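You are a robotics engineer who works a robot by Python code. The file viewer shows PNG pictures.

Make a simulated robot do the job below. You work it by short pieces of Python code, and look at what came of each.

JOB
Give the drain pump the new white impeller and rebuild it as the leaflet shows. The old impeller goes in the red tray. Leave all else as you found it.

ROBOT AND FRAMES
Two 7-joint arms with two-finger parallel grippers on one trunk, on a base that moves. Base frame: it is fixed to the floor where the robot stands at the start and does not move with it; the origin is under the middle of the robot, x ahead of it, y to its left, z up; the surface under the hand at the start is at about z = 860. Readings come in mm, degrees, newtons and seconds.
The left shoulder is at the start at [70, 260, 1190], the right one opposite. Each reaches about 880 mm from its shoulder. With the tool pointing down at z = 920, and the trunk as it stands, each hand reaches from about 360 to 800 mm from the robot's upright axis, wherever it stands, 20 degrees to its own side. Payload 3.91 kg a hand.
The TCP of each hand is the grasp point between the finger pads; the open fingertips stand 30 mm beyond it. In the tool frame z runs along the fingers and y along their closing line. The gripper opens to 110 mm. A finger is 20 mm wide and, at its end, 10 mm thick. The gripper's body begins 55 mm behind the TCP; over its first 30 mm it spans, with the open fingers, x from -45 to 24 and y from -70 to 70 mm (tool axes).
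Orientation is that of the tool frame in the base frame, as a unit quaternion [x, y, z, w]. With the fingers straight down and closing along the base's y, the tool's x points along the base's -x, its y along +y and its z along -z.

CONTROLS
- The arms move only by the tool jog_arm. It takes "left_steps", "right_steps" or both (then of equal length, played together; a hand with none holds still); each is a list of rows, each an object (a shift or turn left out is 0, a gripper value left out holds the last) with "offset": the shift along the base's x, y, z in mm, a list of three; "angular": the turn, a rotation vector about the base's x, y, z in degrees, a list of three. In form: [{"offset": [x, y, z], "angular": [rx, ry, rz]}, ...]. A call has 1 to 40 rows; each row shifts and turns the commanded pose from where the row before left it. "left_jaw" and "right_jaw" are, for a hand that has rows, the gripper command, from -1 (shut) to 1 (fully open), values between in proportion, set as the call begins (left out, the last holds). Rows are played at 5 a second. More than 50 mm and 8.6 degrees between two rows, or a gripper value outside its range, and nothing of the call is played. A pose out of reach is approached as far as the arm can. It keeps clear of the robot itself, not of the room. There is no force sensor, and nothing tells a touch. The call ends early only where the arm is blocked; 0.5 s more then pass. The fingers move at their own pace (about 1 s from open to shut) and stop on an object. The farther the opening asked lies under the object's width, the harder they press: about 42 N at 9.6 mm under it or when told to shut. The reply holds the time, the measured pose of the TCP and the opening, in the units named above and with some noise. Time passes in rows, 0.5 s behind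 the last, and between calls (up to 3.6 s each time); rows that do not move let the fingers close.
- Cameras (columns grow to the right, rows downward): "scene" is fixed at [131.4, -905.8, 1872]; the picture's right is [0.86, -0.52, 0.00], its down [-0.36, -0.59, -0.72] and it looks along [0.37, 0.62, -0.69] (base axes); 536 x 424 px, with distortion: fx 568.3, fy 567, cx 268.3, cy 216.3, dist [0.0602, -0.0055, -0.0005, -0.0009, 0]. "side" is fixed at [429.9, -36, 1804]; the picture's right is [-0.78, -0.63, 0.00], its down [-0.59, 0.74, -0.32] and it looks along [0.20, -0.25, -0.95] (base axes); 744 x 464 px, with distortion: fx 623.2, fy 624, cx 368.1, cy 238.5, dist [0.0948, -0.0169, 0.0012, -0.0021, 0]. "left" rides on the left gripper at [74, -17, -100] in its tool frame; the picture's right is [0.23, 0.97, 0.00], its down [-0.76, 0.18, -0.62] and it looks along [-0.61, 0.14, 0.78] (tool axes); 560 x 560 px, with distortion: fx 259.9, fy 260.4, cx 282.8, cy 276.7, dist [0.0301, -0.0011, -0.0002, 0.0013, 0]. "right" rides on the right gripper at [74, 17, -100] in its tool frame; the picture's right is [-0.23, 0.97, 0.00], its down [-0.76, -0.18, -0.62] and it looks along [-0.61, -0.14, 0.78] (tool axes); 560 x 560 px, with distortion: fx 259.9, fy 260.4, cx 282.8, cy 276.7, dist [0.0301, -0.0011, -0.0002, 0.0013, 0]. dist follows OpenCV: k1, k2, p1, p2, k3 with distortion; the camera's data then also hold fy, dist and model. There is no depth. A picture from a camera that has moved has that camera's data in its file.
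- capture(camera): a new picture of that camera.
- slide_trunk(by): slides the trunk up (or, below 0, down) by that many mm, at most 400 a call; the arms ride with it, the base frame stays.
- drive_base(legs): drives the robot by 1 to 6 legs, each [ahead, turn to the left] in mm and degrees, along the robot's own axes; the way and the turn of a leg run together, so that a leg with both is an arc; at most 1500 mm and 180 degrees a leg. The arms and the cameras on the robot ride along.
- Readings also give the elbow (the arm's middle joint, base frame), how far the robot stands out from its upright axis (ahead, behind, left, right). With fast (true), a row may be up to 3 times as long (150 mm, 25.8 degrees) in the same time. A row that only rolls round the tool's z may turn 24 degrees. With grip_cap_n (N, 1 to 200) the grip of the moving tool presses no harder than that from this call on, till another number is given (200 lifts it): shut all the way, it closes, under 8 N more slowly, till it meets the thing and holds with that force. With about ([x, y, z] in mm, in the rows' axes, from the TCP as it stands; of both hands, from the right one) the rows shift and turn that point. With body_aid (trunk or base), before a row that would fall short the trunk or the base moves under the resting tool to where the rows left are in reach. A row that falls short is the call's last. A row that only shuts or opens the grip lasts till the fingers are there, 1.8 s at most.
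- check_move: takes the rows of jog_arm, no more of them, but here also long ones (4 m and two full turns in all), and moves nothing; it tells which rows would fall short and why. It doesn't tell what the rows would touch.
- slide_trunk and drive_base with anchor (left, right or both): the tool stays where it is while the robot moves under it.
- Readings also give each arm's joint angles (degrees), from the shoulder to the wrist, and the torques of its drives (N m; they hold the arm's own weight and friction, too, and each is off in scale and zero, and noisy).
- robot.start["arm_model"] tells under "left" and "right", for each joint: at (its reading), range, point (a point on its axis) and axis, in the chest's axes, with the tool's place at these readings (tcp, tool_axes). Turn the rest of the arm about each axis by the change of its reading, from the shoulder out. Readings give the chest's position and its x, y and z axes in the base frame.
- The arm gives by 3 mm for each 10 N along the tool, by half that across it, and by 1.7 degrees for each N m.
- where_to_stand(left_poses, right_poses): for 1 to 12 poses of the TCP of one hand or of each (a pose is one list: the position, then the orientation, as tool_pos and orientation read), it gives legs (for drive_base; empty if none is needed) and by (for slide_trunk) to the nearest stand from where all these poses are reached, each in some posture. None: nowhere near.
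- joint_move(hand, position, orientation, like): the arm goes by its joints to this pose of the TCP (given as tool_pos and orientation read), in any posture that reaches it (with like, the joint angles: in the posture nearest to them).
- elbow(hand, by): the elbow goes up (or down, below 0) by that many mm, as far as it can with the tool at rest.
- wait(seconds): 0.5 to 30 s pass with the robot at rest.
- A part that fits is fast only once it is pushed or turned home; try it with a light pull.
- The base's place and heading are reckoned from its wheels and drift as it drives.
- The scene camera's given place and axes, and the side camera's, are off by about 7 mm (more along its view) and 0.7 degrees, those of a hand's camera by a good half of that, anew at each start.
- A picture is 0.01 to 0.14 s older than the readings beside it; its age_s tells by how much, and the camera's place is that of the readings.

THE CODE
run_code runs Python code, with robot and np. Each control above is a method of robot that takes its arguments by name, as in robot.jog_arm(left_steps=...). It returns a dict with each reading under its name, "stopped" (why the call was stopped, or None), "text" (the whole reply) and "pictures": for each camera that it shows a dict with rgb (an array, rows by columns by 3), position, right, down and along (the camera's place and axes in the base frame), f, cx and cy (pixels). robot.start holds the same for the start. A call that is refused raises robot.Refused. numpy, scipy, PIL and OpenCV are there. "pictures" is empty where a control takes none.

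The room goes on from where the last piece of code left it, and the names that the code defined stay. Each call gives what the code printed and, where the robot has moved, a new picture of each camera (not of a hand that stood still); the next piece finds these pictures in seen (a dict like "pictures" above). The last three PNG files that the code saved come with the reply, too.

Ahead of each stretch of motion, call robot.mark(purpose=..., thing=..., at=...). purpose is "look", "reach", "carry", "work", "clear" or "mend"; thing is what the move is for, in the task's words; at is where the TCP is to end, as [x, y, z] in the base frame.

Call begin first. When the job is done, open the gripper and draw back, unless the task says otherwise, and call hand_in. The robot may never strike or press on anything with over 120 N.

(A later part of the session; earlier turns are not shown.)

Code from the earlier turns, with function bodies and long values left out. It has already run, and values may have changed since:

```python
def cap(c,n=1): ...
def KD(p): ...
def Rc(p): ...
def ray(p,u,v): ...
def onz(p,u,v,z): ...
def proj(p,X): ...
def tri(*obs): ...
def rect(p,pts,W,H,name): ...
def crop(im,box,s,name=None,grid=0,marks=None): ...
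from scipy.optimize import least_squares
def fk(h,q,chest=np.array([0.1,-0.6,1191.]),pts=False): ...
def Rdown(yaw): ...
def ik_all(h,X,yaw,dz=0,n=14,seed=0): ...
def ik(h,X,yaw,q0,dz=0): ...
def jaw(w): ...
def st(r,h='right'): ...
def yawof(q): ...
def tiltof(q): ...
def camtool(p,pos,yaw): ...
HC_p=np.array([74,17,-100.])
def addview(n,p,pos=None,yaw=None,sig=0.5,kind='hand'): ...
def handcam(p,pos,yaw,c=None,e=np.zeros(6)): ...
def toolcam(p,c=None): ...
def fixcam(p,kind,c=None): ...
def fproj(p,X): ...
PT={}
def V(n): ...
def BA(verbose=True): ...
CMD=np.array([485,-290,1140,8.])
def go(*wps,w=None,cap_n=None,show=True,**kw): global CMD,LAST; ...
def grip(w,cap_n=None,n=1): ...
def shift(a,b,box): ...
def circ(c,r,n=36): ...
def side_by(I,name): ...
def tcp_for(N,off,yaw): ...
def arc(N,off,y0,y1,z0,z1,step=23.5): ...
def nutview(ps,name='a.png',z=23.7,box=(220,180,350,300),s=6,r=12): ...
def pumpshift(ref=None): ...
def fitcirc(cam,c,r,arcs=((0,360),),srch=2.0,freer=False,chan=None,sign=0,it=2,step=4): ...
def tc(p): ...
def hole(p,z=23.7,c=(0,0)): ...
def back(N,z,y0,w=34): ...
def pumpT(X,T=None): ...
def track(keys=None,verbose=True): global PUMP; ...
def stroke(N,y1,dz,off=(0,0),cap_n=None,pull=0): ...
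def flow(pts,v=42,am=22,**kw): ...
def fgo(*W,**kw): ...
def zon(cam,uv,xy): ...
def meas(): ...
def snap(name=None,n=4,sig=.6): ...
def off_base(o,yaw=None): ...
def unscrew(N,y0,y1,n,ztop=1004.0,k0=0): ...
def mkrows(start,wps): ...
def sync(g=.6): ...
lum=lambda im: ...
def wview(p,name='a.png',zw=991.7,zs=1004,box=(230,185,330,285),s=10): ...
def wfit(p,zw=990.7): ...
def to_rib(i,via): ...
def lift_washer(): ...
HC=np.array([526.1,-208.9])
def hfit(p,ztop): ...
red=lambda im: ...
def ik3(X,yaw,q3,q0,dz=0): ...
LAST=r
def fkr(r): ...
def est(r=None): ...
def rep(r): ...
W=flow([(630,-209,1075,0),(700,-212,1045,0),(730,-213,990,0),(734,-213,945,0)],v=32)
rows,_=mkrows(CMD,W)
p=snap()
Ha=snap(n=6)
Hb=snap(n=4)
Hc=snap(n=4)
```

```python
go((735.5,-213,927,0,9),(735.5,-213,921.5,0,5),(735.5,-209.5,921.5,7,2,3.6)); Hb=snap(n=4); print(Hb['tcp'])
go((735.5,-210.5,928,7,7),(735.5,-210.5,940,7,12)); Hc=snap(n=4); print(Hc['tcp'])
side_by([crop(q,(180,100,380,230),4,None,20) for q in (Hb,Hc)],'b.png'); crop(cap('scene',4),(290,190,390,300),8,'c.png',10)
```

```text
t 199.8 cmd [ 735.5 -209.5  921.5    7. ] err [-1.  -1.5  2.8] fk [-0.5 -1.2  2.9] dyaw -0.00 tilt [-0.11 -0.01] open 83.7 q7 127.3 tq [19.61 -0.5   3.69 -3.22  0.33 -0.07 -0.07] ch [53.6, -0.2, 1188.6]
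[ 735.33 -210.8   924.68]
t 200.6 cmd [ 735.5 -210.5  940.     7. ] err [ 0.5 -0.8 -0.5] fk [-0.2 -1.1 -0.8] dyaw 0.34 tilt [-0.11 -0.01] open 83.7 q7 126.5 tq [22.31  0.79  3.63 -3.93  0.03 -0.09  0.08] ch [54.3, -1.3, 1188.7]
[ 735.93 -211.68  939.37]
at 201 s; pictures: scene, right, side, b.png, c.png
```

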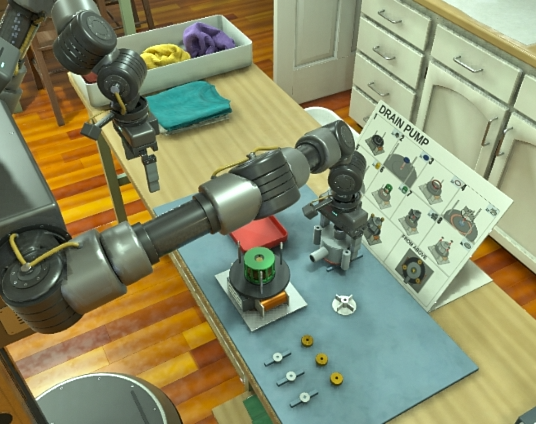

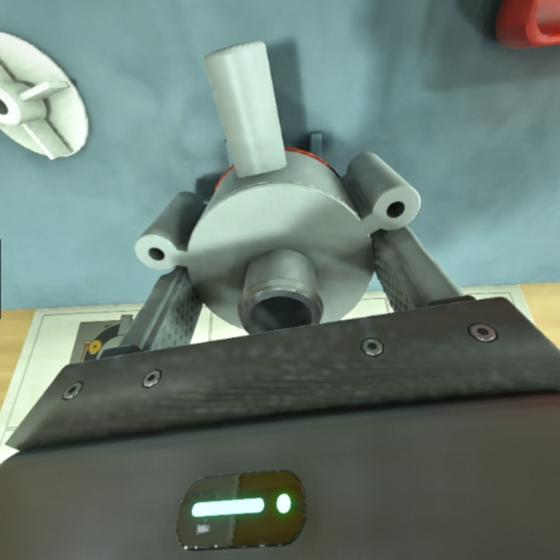

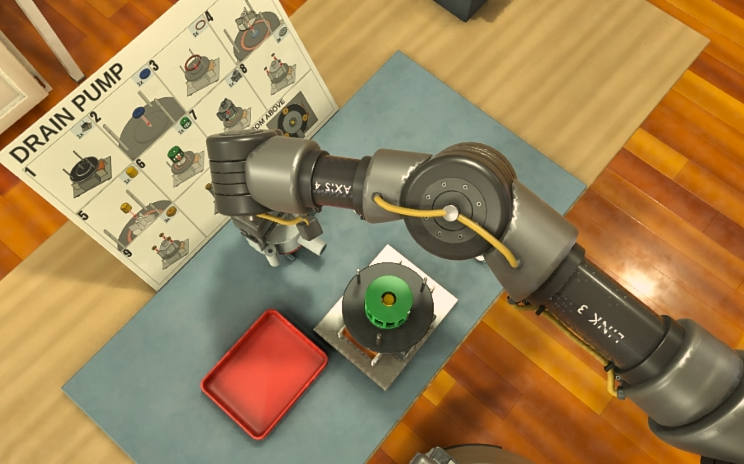

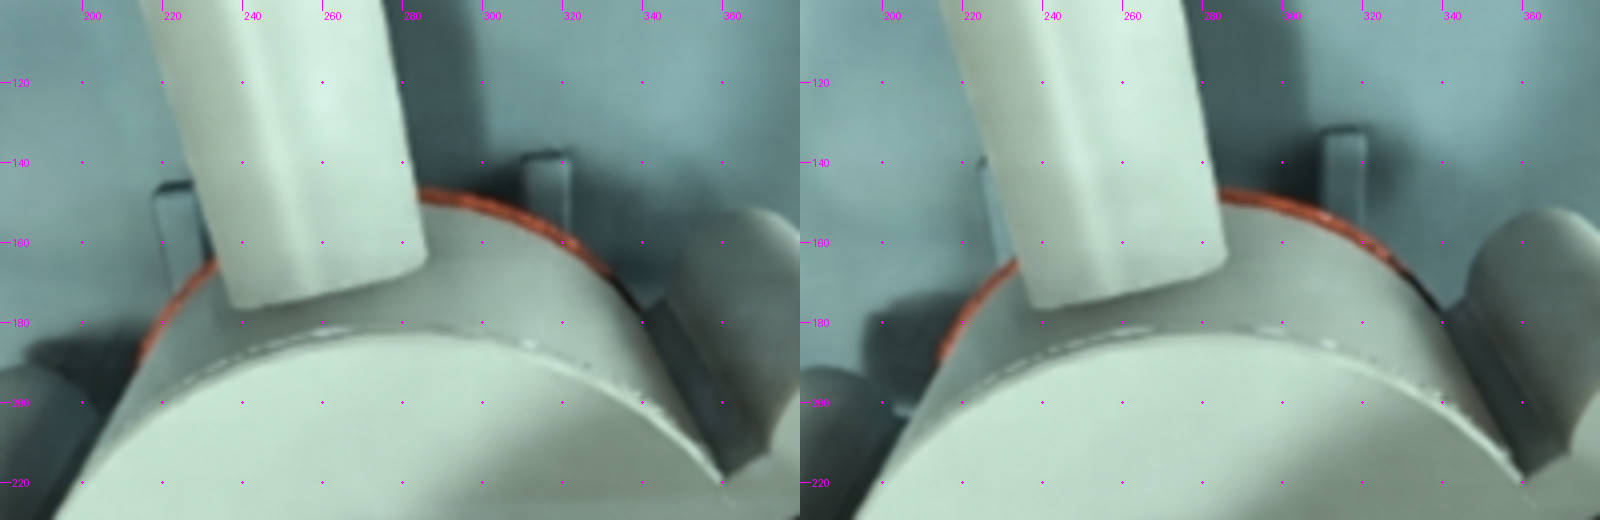

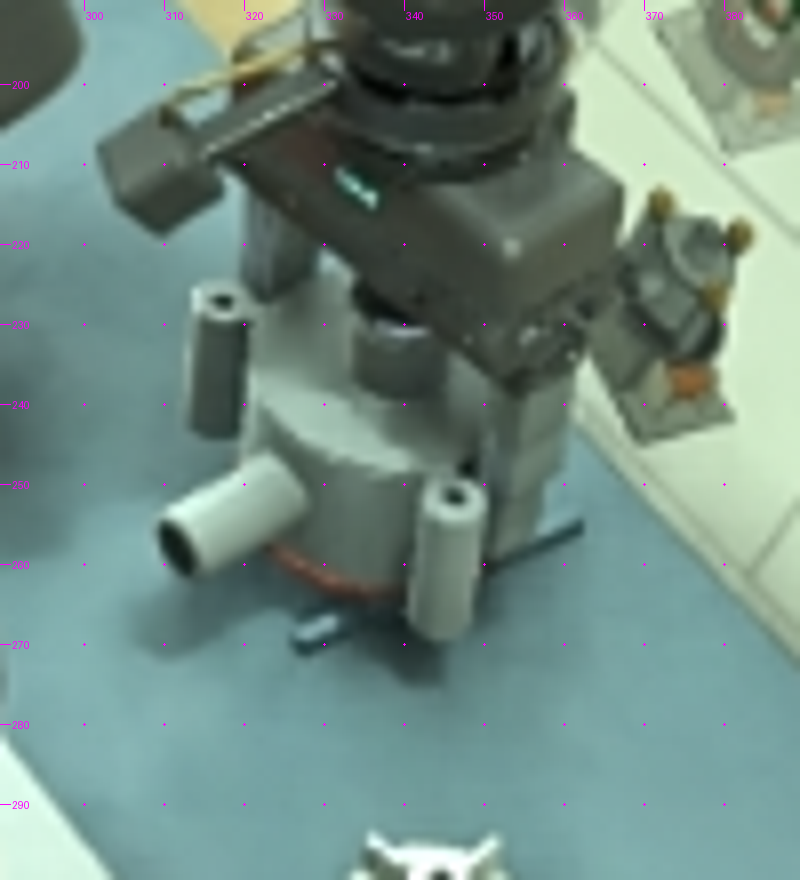

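```python
robot.mark(purpose='carry',thing='pump housing, onto the long ribs',at=[736,-213,924])
go((735.5,-212.5,929,3,11),(735.5,-212.5,923.8,3,6)); HP0=snap(n=4); print(HP0['tcp'])
robot.mark(purpose='clear',thing='pump housing',at=[730,-213,1030])
grip(104); HP1=snap(n=6); print(HP1['tcp'],shift(HP0,HP1,(370,180,425,235)),shift(HP0,HP1,(130,228,180,275))); HPARK=(HP1['tcp'].copy(),CMD.copy())
S5=cap('side',6); crop(S5,(330,250,450,360),9,'a.png',10); track()
C5=fixcam(cap('scene',6),'scene'); crop(C5,(225,230,295,305),12,'b.png',10)
```

```text
t 201.6 cmd [ 735.5 -212.5  923.8    3. ] err [-1.5 -1.9  0.9] fk [-0.8 -1.6  1.2] dyaw 0.44 tilt [-0.    0.11] open 83.7 q7 129.9 tq [20.73  0.17  3.36 -3.43 -0.38  0.    0.06] ch [54.4, -1.2, 1188.8]
[ 735.04 -214.04  925.05]
t 202.3 cmd [ 735.5 -212.5  923.8    3. ] err [-0.3 -0.8 -2.8] fk [-1.  -1.6 -1.9] dyaw 0.44 tilt [-0.    0.11] open 103.9 q7 129.9 tq [22.63  0.71  3.57 -3.13  0.04 -0.14  0.03] ch [54.3, -1.3, 1188.7]
[ 735.33 -214.05  922.23] [2.98 2.68] [-2.44  3.12]
pump [-0.   -2.24  0.55] ['pfr', 'pnr'] res 0.04
at 202 s; pictures: scene, right, side, a.png, b.png
```

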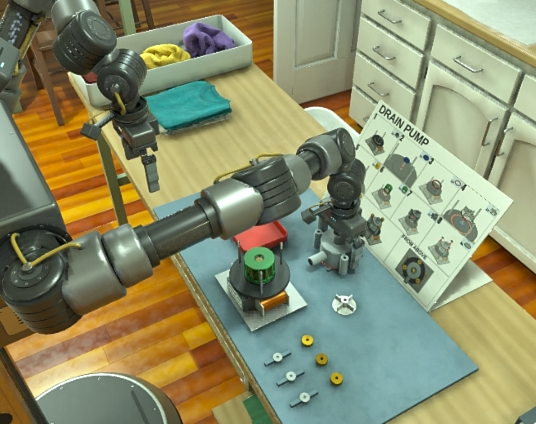

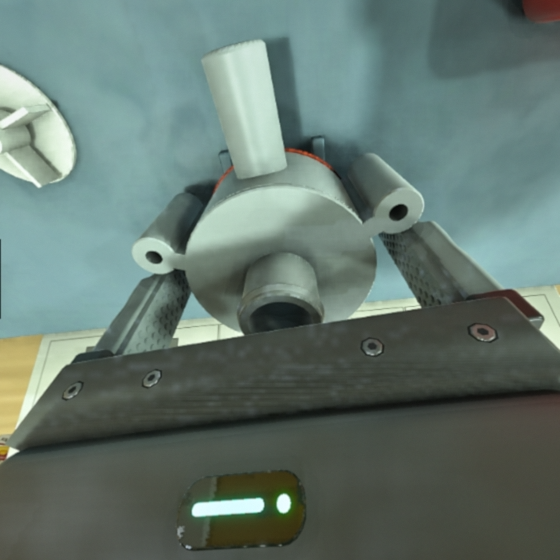

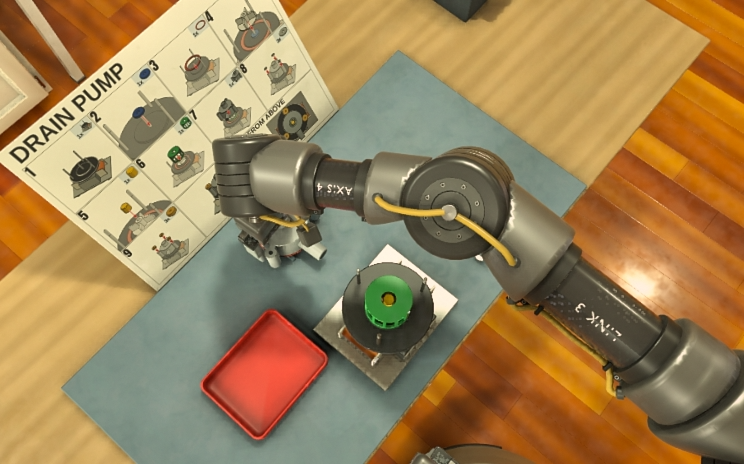

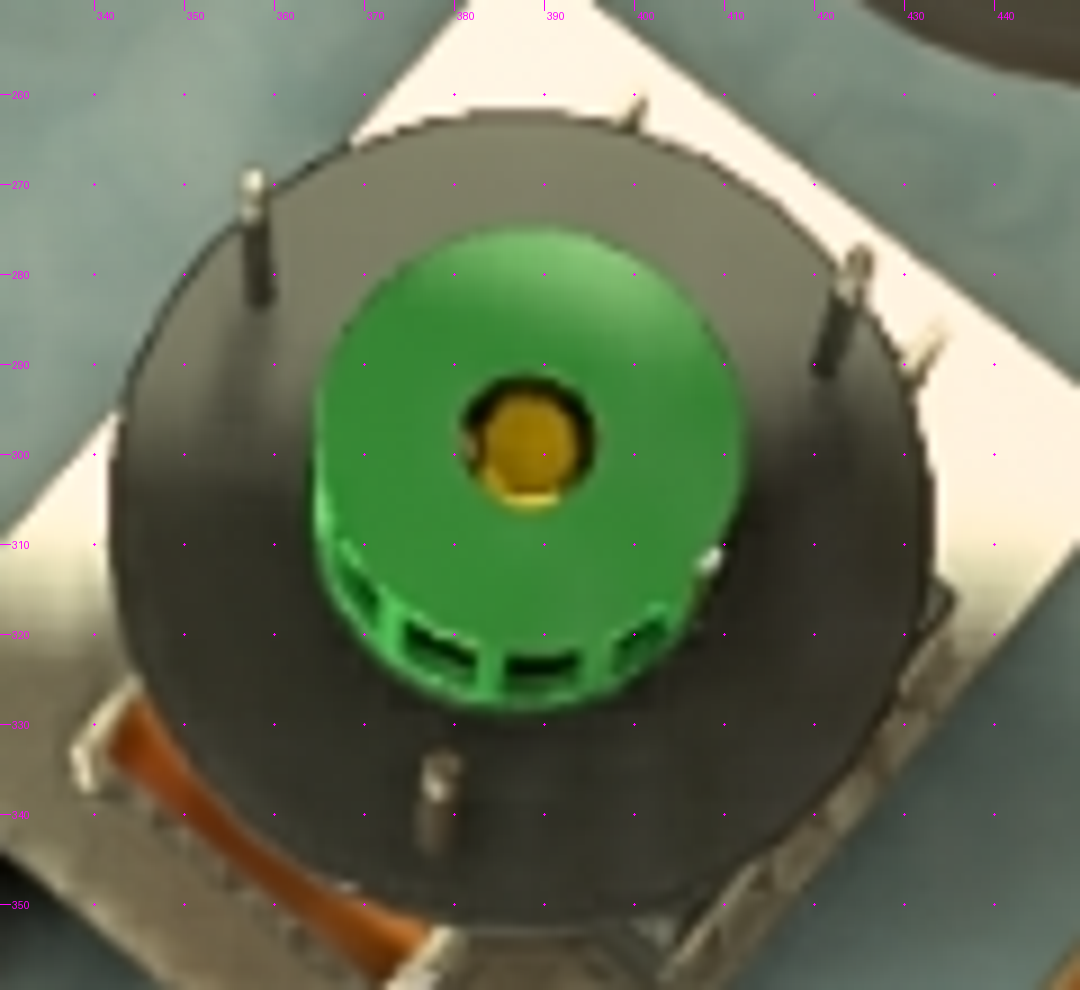

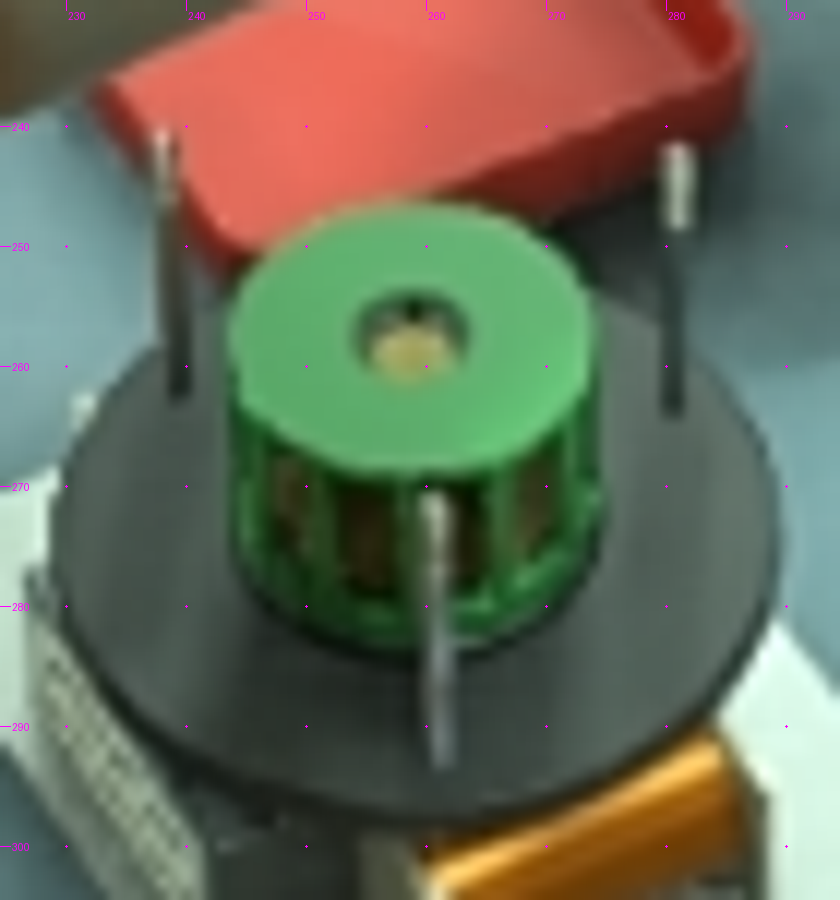

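```python
Sx=fixcam(S5,'side'); X,_=tri((Sx,388.3,298.5),(C5,258.8,257.3)); print(X,_)
print(fitcirc(Sx,X,32,((-100,80),),freer=True,srch=3,chan=lambda im:im[...,1]-im[...,0],sign=-1),fitcirc(Sx,X,10,freer=True,srch=3,chan=lambda im:im[...,1]-im[...,0],sign=1))
robot.mark(purpose='reach',thing='green cage',at=[*HC,990])
W=[(735.5,-212.5,950,3,27)]; 
W=flow([(735.5,-212.5,960,3),(733,-212.5,1012,4),(690,-212,1055,15),(590,-210,1072,40),(HC[0]+3,HC[1],1066,53),(HC[0],HC[1],1045,53)],v=40,am=8.3)
print(robot.check_move(right_steps=mkrows(CMD,W)[0])['text'])
go(*W); Ra=snap('G1'); print(Ra['tcp'])
grn=lambda im:im[...,1]-im[...,0]
for z in (X[2]-2,X[2],X[2]+2): print(fitcirc(Ra,[*HC,z],32,((-40,140),),freer=True,srch=3,chan=grn,sign=-1,it=3),fitcirc(Ra,[*HC,z],10,freer=True,srch=3,chan=grn,sign=1,it=3))
crop(Ra,(170,110,400,320),5,'a.png',10,marks=fproj(Ra,np.r_[circ([*HC,X[2]],32),circ([*HC,X[2]],10)]))
```

```text
[ 524.74 -208.06  985.38] [np.float64(0.5991871140465498), np.float64(0.5991871140464727)]
(array([ 523.98, -208.09,  985.38]), 32.67, 0.18, 45) (array([ 524.37, -207.79,  985.38]), 9.85, 0.17, 90)
every row is in reach
t 204.9 cmd [ 526.1 -208.9 1045.    53. ] err [-0.4 -1.3 -1.9] fk [-0.2 -1.  -0.5] dyaw -0.02 tilt [-0.1  -0.31] open 103.9 q7 122.1 tq [15.35 -1.58  5.78 -3.41  0.    0.08 -0.03] ch [53.4, -0.2, 1191.4]
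[ 526.42 -209.75 1043.97]
(array([ 525.25, -207.05,  983.38]), 32.82, 0.1, 45) (array([ 525.28, -207.22,  983.38]), 10.32, 0.04, 90)
(array([ 524.53, -207.68,  985.38]), 32.42, 0.1, 45) (array([ 524.57, -207.84,  985.38]), 10.19, 0.04, 90)
(array([ 523.83, -208.3 ,  987.38]), 32.01, 0.09, 45) (array([ 523.87, -208.46,  987.38]), 10.06, 0.04, 90)
at 205 s; pictures: scene, right, side, a.png
```

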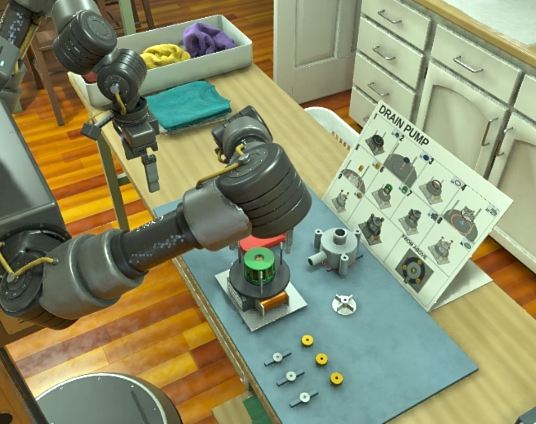

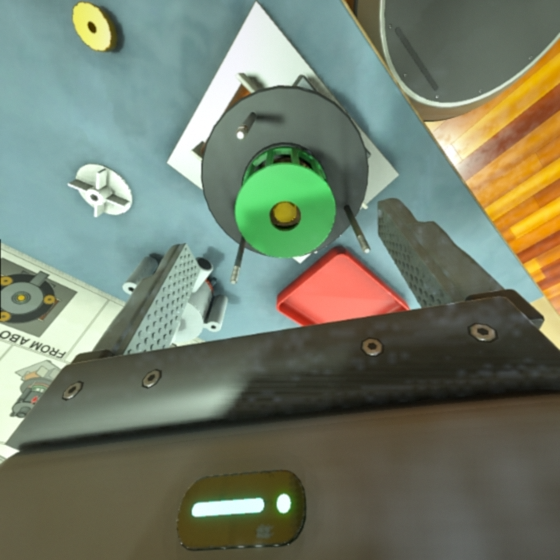

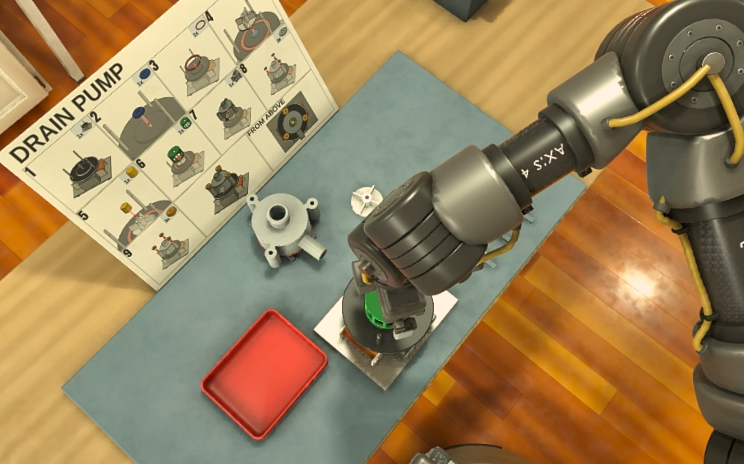

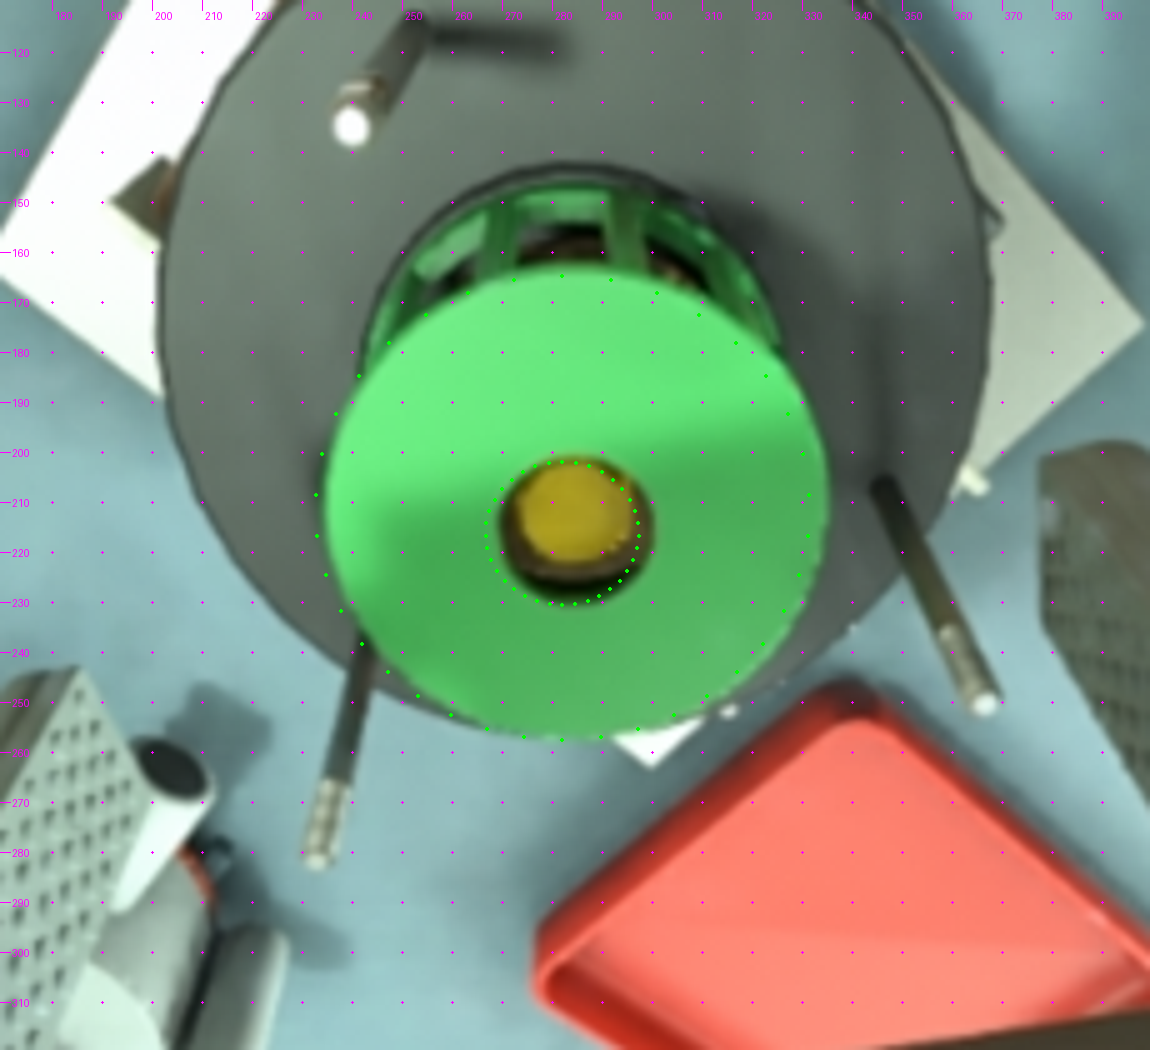

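```python
G1=Ra
ST={k:onz(G1,*uv,1004) for k,uv in dict(R=(239.8,135),L=(366.5,250.3),F=(233,281.5)).items()}; print(ST)
def ccenter(a,b,c):
    s=least_squares(lambda x:[np.linalg.norm(p[:2]-x[:2])-x[2] for p in (a,b,c)],[526,-208,54]); return s.x
print(ccenter(*ST.values()),'flange',fitcirc(G1,[*HC,935],65,((130,290),),freer=True,srch=4,it=3))
for z in (975,978,981): print(fitcirc(G1,[*HC,z],8,freer=True,srch=2.5,it=3,chan=lambda im:im[...,0],sign=-1))
go((524.7,-207,1015,53,30),(524.7,-207,990,53,14),w=80)
Ra=snap('G2'); z=Ra['tcp'][2]-985; f=fitcirc(tc(Ra),[0,0,z],32.5,((-70,70),),srch=3,chan=grn,sign=-1,it=3); g=fitcirc(tc(Ra),[0,0,z],10.2,srch=3,chan=grn,sign=1,it=3,freer=True); print(Ra['tcp'],f,g)
crop(Ra,(150,130,410,350),5,'a.png',10,marks=fproj(tc(Ra),np.r_[circ([0,0,z],32.5),circ([0,0,z],10.2)]))
```

```text
{'R': array([ 500.5 , -256.43, 1004.  ]), 'L': array([ 502.68, -159.2 , 1004.  ]), 'F': array([ 577.93, -209.54, 1004.  ])}
[ 524.28 -208.32   53.66] flange (array([ 524.65, -207.76,  935.  ]), 65.54, 0.11, 40)
(array([ 526.41, -206.5 ,  975.  ]), 7.24, 0.12, 90)
(array([ 525.39, -207.41,  978.  ]), 7.11, 0.12, 90)
(array([ 524.36, -208.3 ,  981.  ]), 6.98, 0.12, 90)
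t 206.0 cmd [ 524.7 -207.   990.    53. ] err [1.6 0.1 0.7] fk [ 0.7 -0.1  0.7] dyaw 0.13 tilt [-0.26 -0.26] open 79.7 q7 123.6 tq [15.92 -1.01  6.39 -1.99  0.05 -0.1   0.11] ch [53.7, -1.4, 1190.7]
[ 526.17 -206.32  990.71] (array([ 1.82, -0.57,  5.71]), 32.5, 0.09, 35) (array([ 1.09, -0.6 ,  5.71]), 10.39, 0.06, 90)
at 206 s; pictures: scene, right, side, a.png
```

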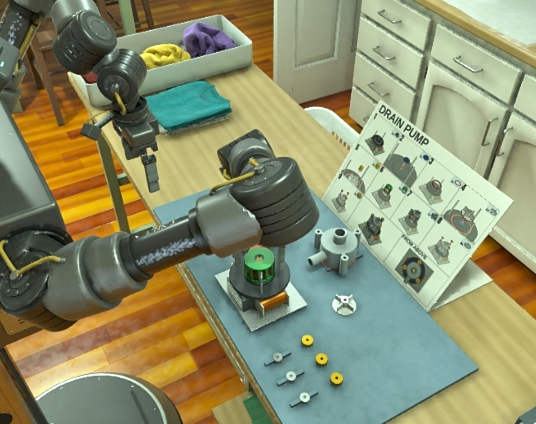

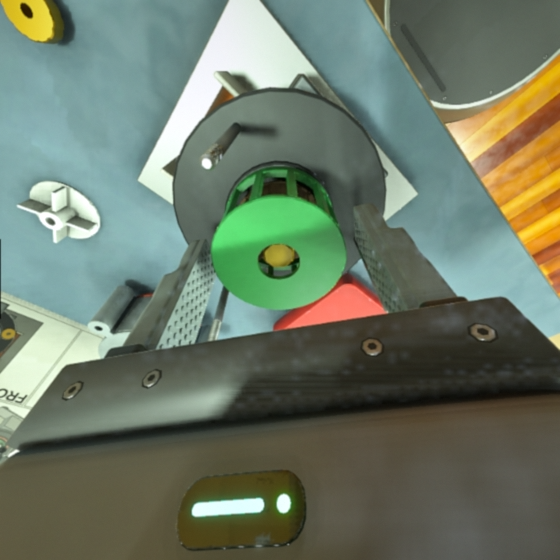

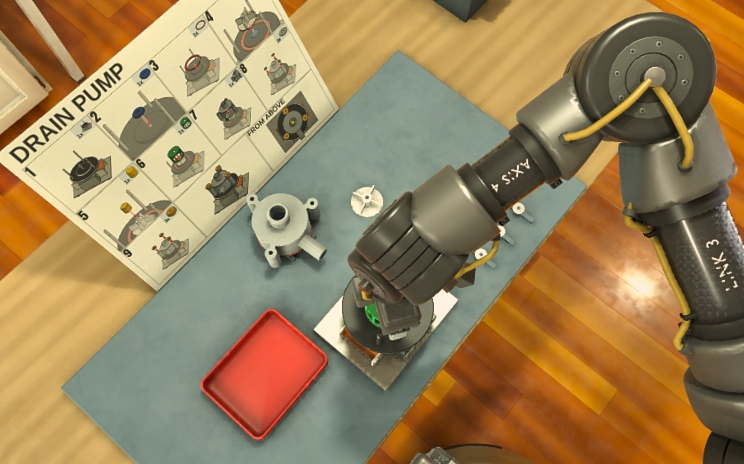

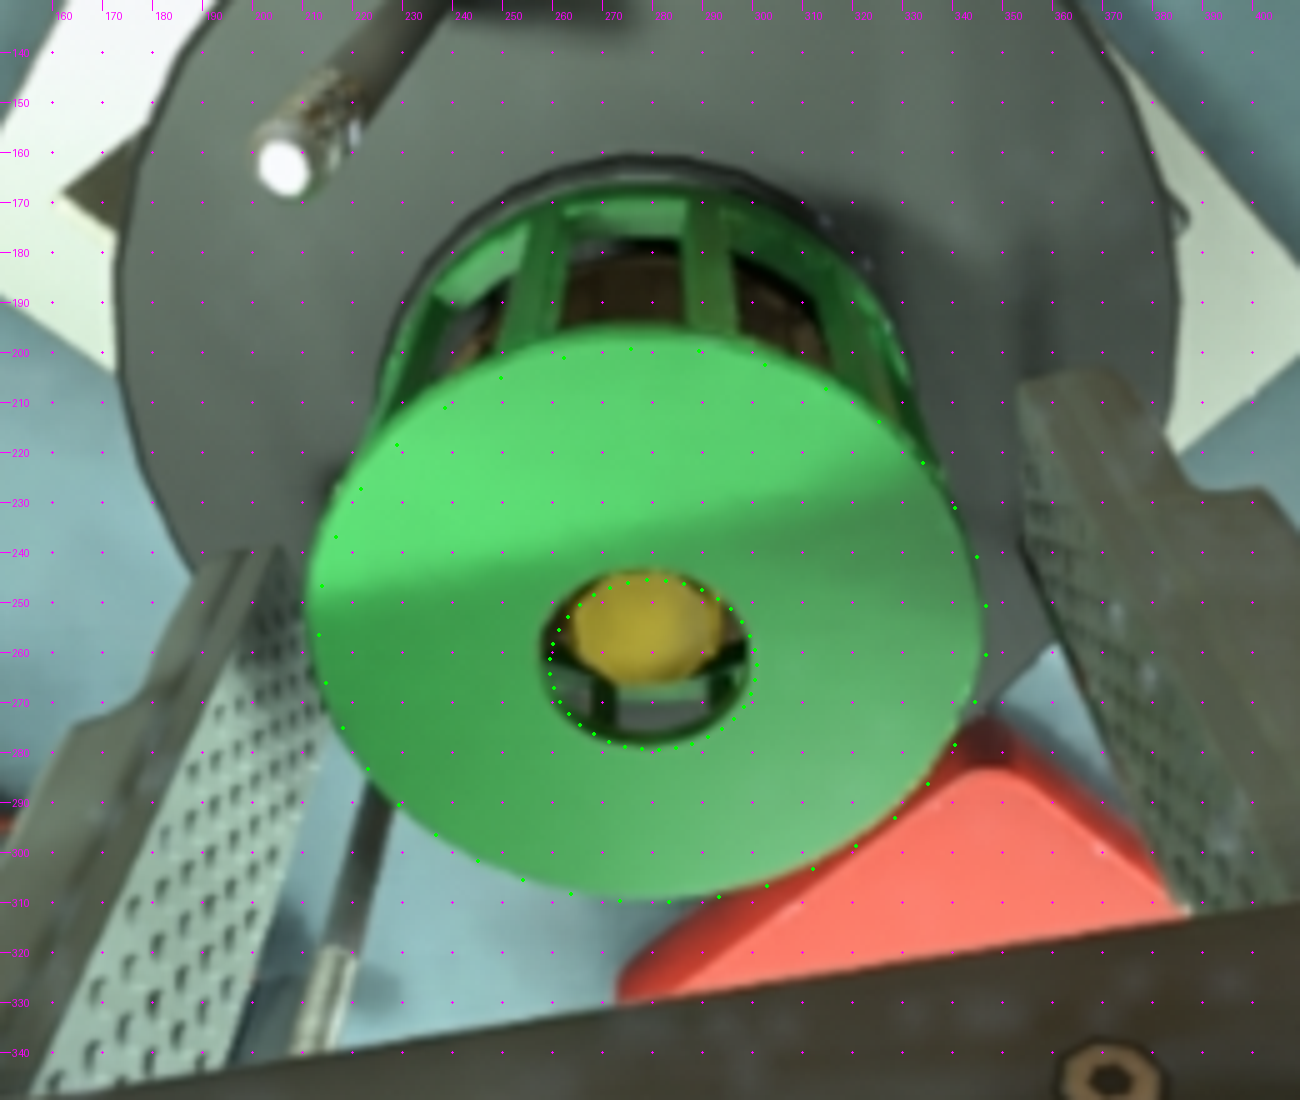

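```python
G2=Ra
go((*(CMD[:2]+off_base([1.0,-.6])),CMD[2],53),w=72,show=False); grip(0,cap_n=15)
G3=snap('G3',n=6); print(G3['tcp'])
robot.mark(purpose='carry',thing='green cage, to the mat',at=[640,-455,926])
go((*CMD[:2],CMD[2]+8,53,4)); G4=snap('G4',n=6); print(G4['tcp'])
side_by([crop(q,(190,140,370,320),5,None,20) for q in (G3,G4)],'a.png'); crop(cap('scene',6),(225,230,295,305),12,'b.png',10)
```

```text
t 208.5 cmd [ 524.6 -208.2  990.    53. ] err [ 0.3 -0.7 -0.7] fk [-0.3 -0.4  0.3] dyaw 0.13 tilt [-0.05  0.1 ] open 64.3 q7 123.4 tq [15.46 -1.12  5.57 -1.26  0.08 -0.05  0.01] ch [53.5, -1.1, 1190.7]
[ 525.18 -208.28  989.83]
t 209.3 cmd [ 524.6 -208.2  998.    53. ] err [ 0.4 -0.2 -1.4] fk [ 0.4 -0.6  0.5] dyaw 0.13 tilt [-0.1   0.21] open 64.3 q7 123.3 tq [16.4  -1.11  5.88 -2.07 -0.12  0.   -0.05] ch [53.3, -1.1, 1190.7]
[ 525.62 -208.29  997.66]
at 209 s; pictures: scene, right, side, a.png, b.png
```

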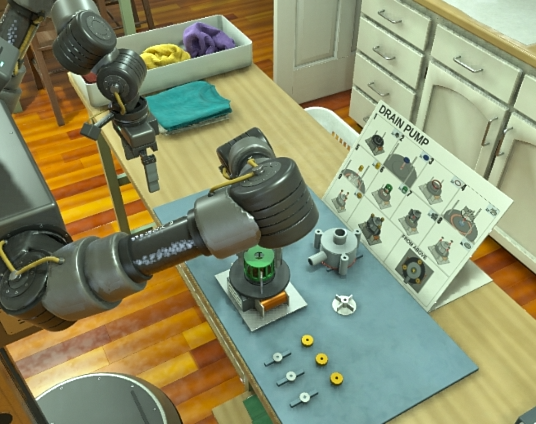

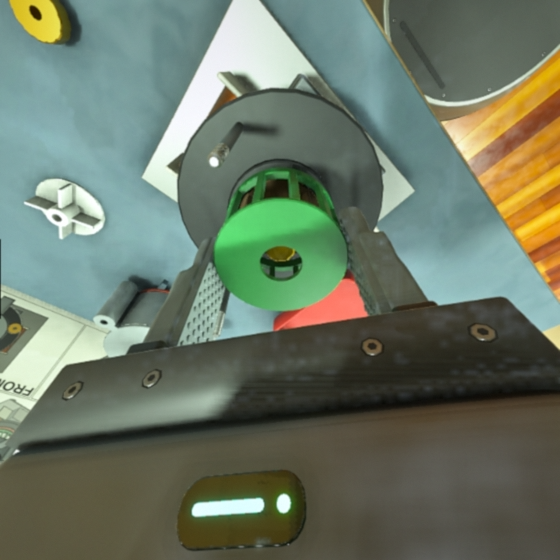

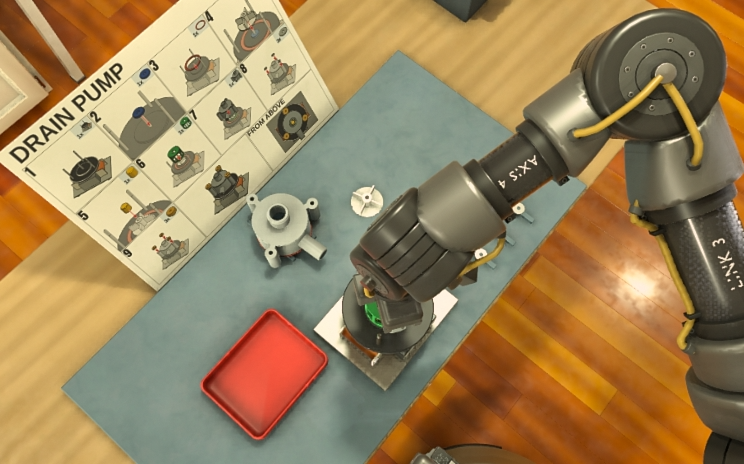

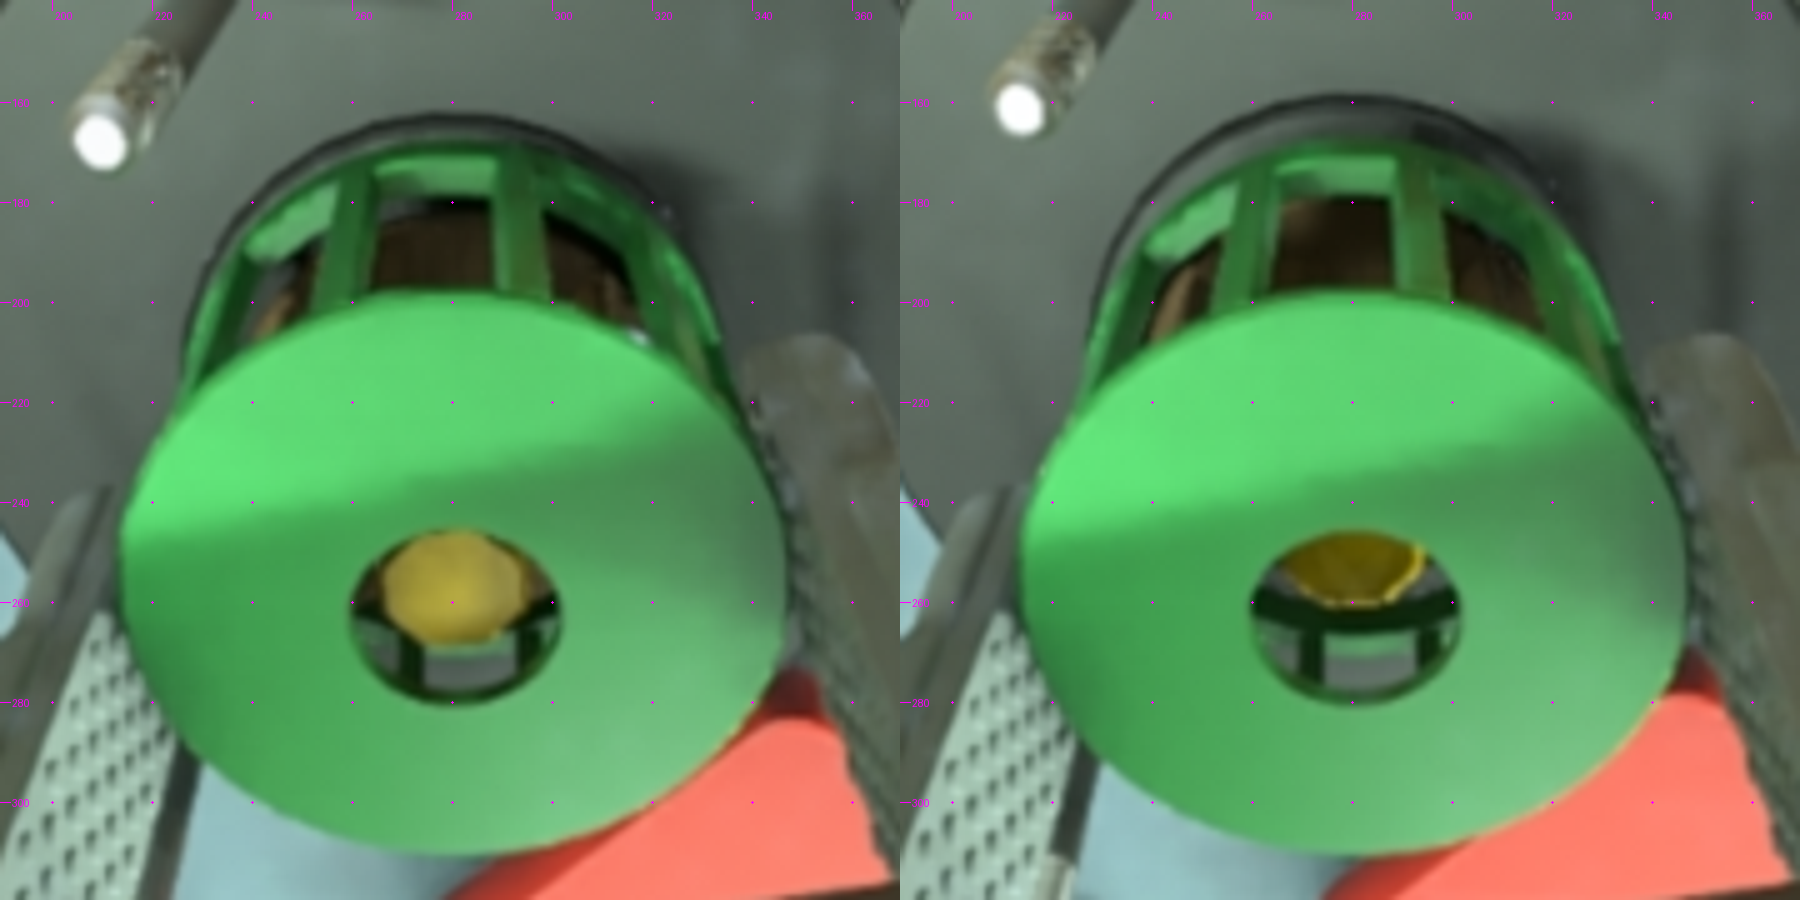

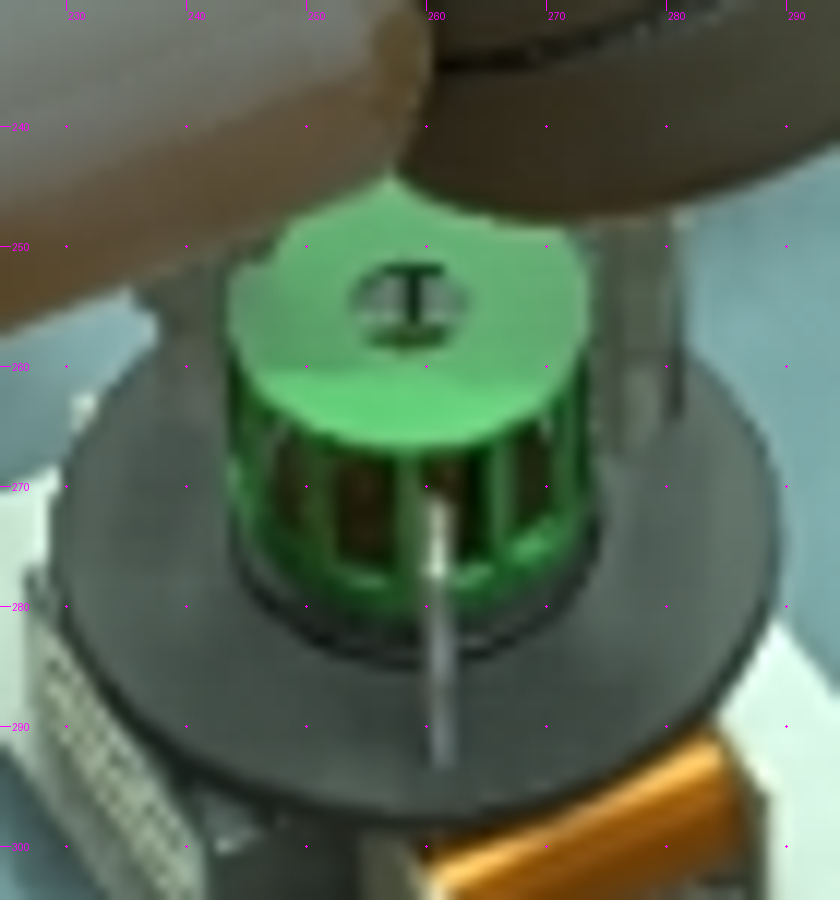

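```python
go((*CMD[:2],1045,53,16)); G5=snap('G5',n=6); print(G5['tcp'])
W=[(*CMD[:2],1068,53,23)]
CM0=CMD.copy(); CMD[2]=1068; W+=flow([(535,-235,1084,53),(600,-380,1060,53),(638,-452,985,53),(640,-458,940,53)],v=40); CMD[:]=CM0
go(*W,(640,-458,928,53,7)); p=snap(); print(p['tcp'])
S6=cap('side',6); C6=fixcam(cap('scene',6),'scene')
crop(S6,(340,255,440,355),10,'a.png',10); crop(C6,(225,230,295,305),12,'b.png',10); crop(C6,(310,320,400,420),9,'c.png',10)
```

```text
t 210.4 cmd [ 524.6 -208.2 1045.    53. ] err [-3.1 -0.1  1.1] fk [-2.3 -1.1  0.8] dyaw 0.13 tilt [-0.05  0.1 ] open 64.3 q7 123.1 tq [15.53 -1.77  5.89 -2.89  0.   -0.1  -0.01] ch [53.5, -1.7, 1192.5]
[ 522.39 -208.48 1046.  ]
t 213.6 cmd [ 640. -458.  928.   53.] err [-2.6  1.  -1. ] fk [-1.5 -1.3 -0.1] dyaw 0.13 tilt [-0.21 -0.36] open 64.2 q7 67.8 tq [18.36 -3.17  5.82 -1.77 -0.12 -0.11  0.  ] ch [53.6, -1.8, 1192.8]
[ 638.63 -457.38  927.51]
at 214 s; pictures: scene, right, side, a.png, b.png, c.png
```

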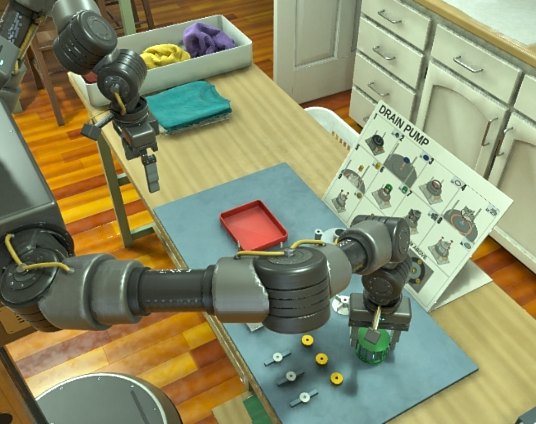

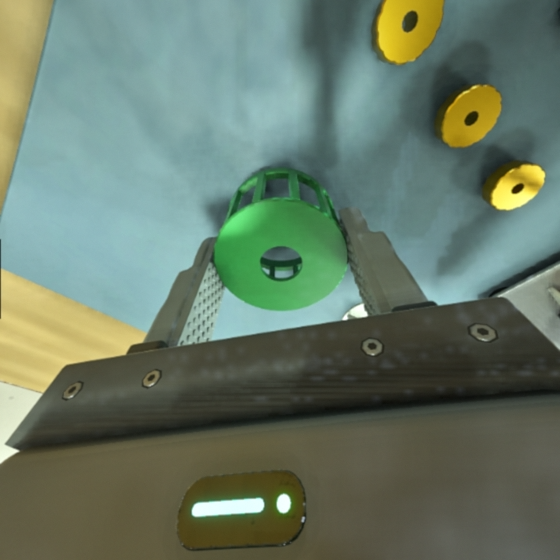

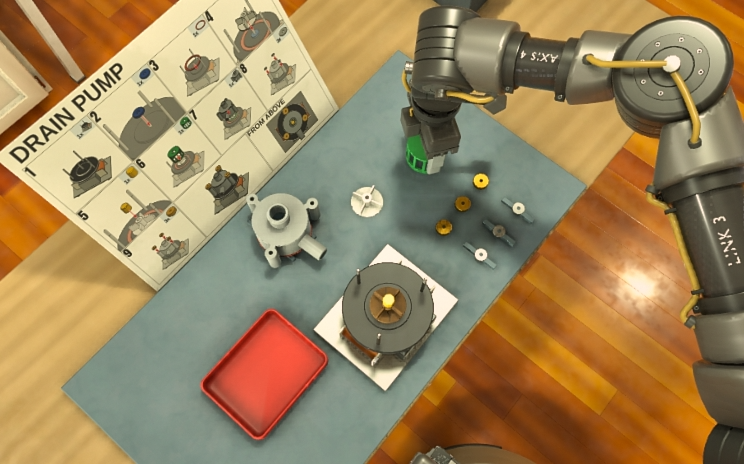

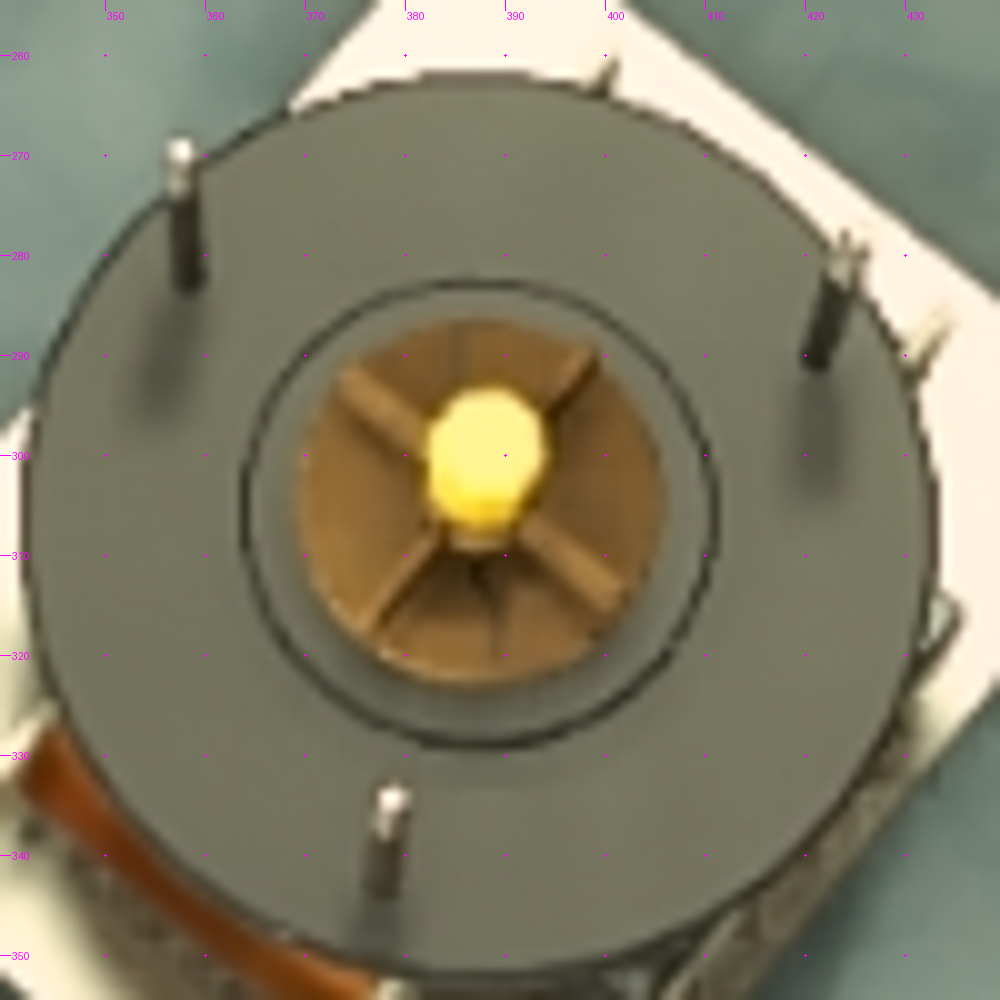

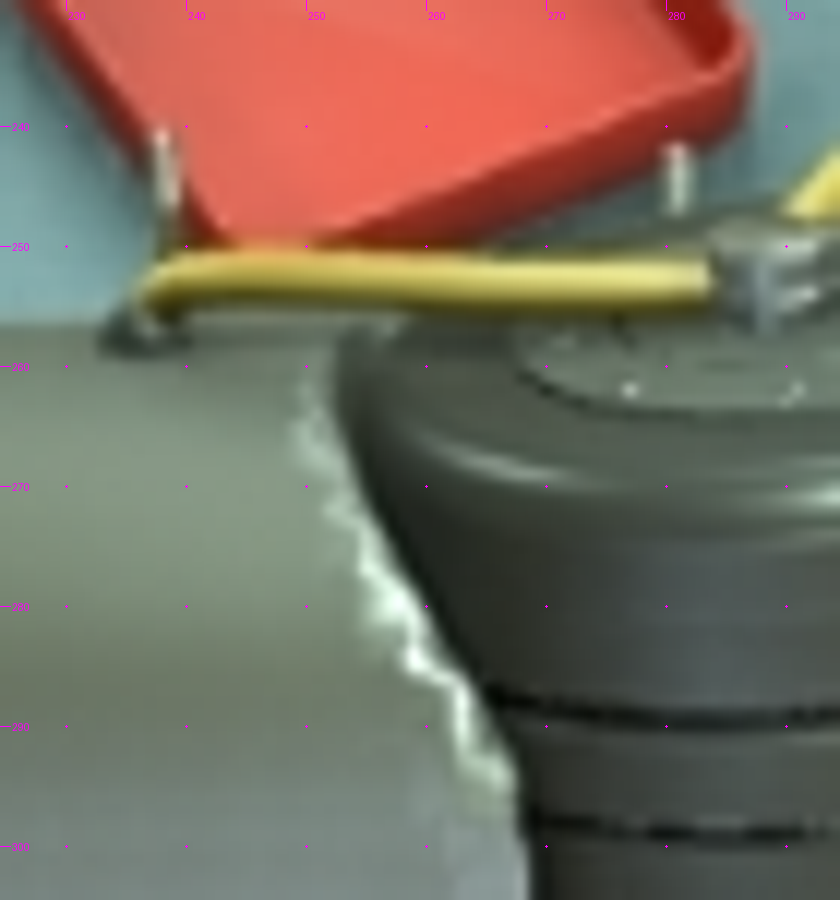

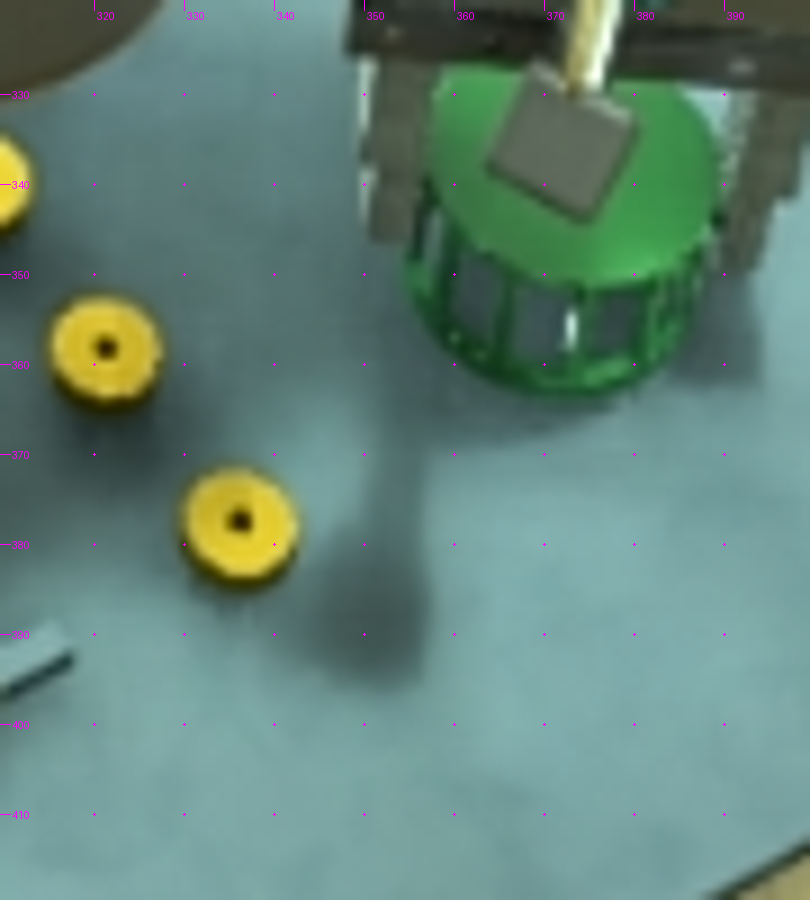

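```python
go((640,-458,922,53,3)); Ga=snap(n=4); print(Ga['tcp'],est())
```

```text
t 214.7 cmd [ 640. -458.  922.   53.] err [-0.7 -1.3 -0.9] fk [-0.5 -1.6 -0.2] dyaw 0.13 tilt [-0.21 -0.36] open 64.2 q7 67.5 tq [18.25 -2.35  5.32 -2.01 -0.11 -0.02  0.03] ch [53.7, -1.8, 1192.8]
[ 640.2  -458.82  921.91] [[-0.7  -1.3  -0.9 ]
 [-0.52 -1.62 -0.18]
 [ 1.81  0.47  0.8 ]]
at 215 s; pictures: scene, right, side
```

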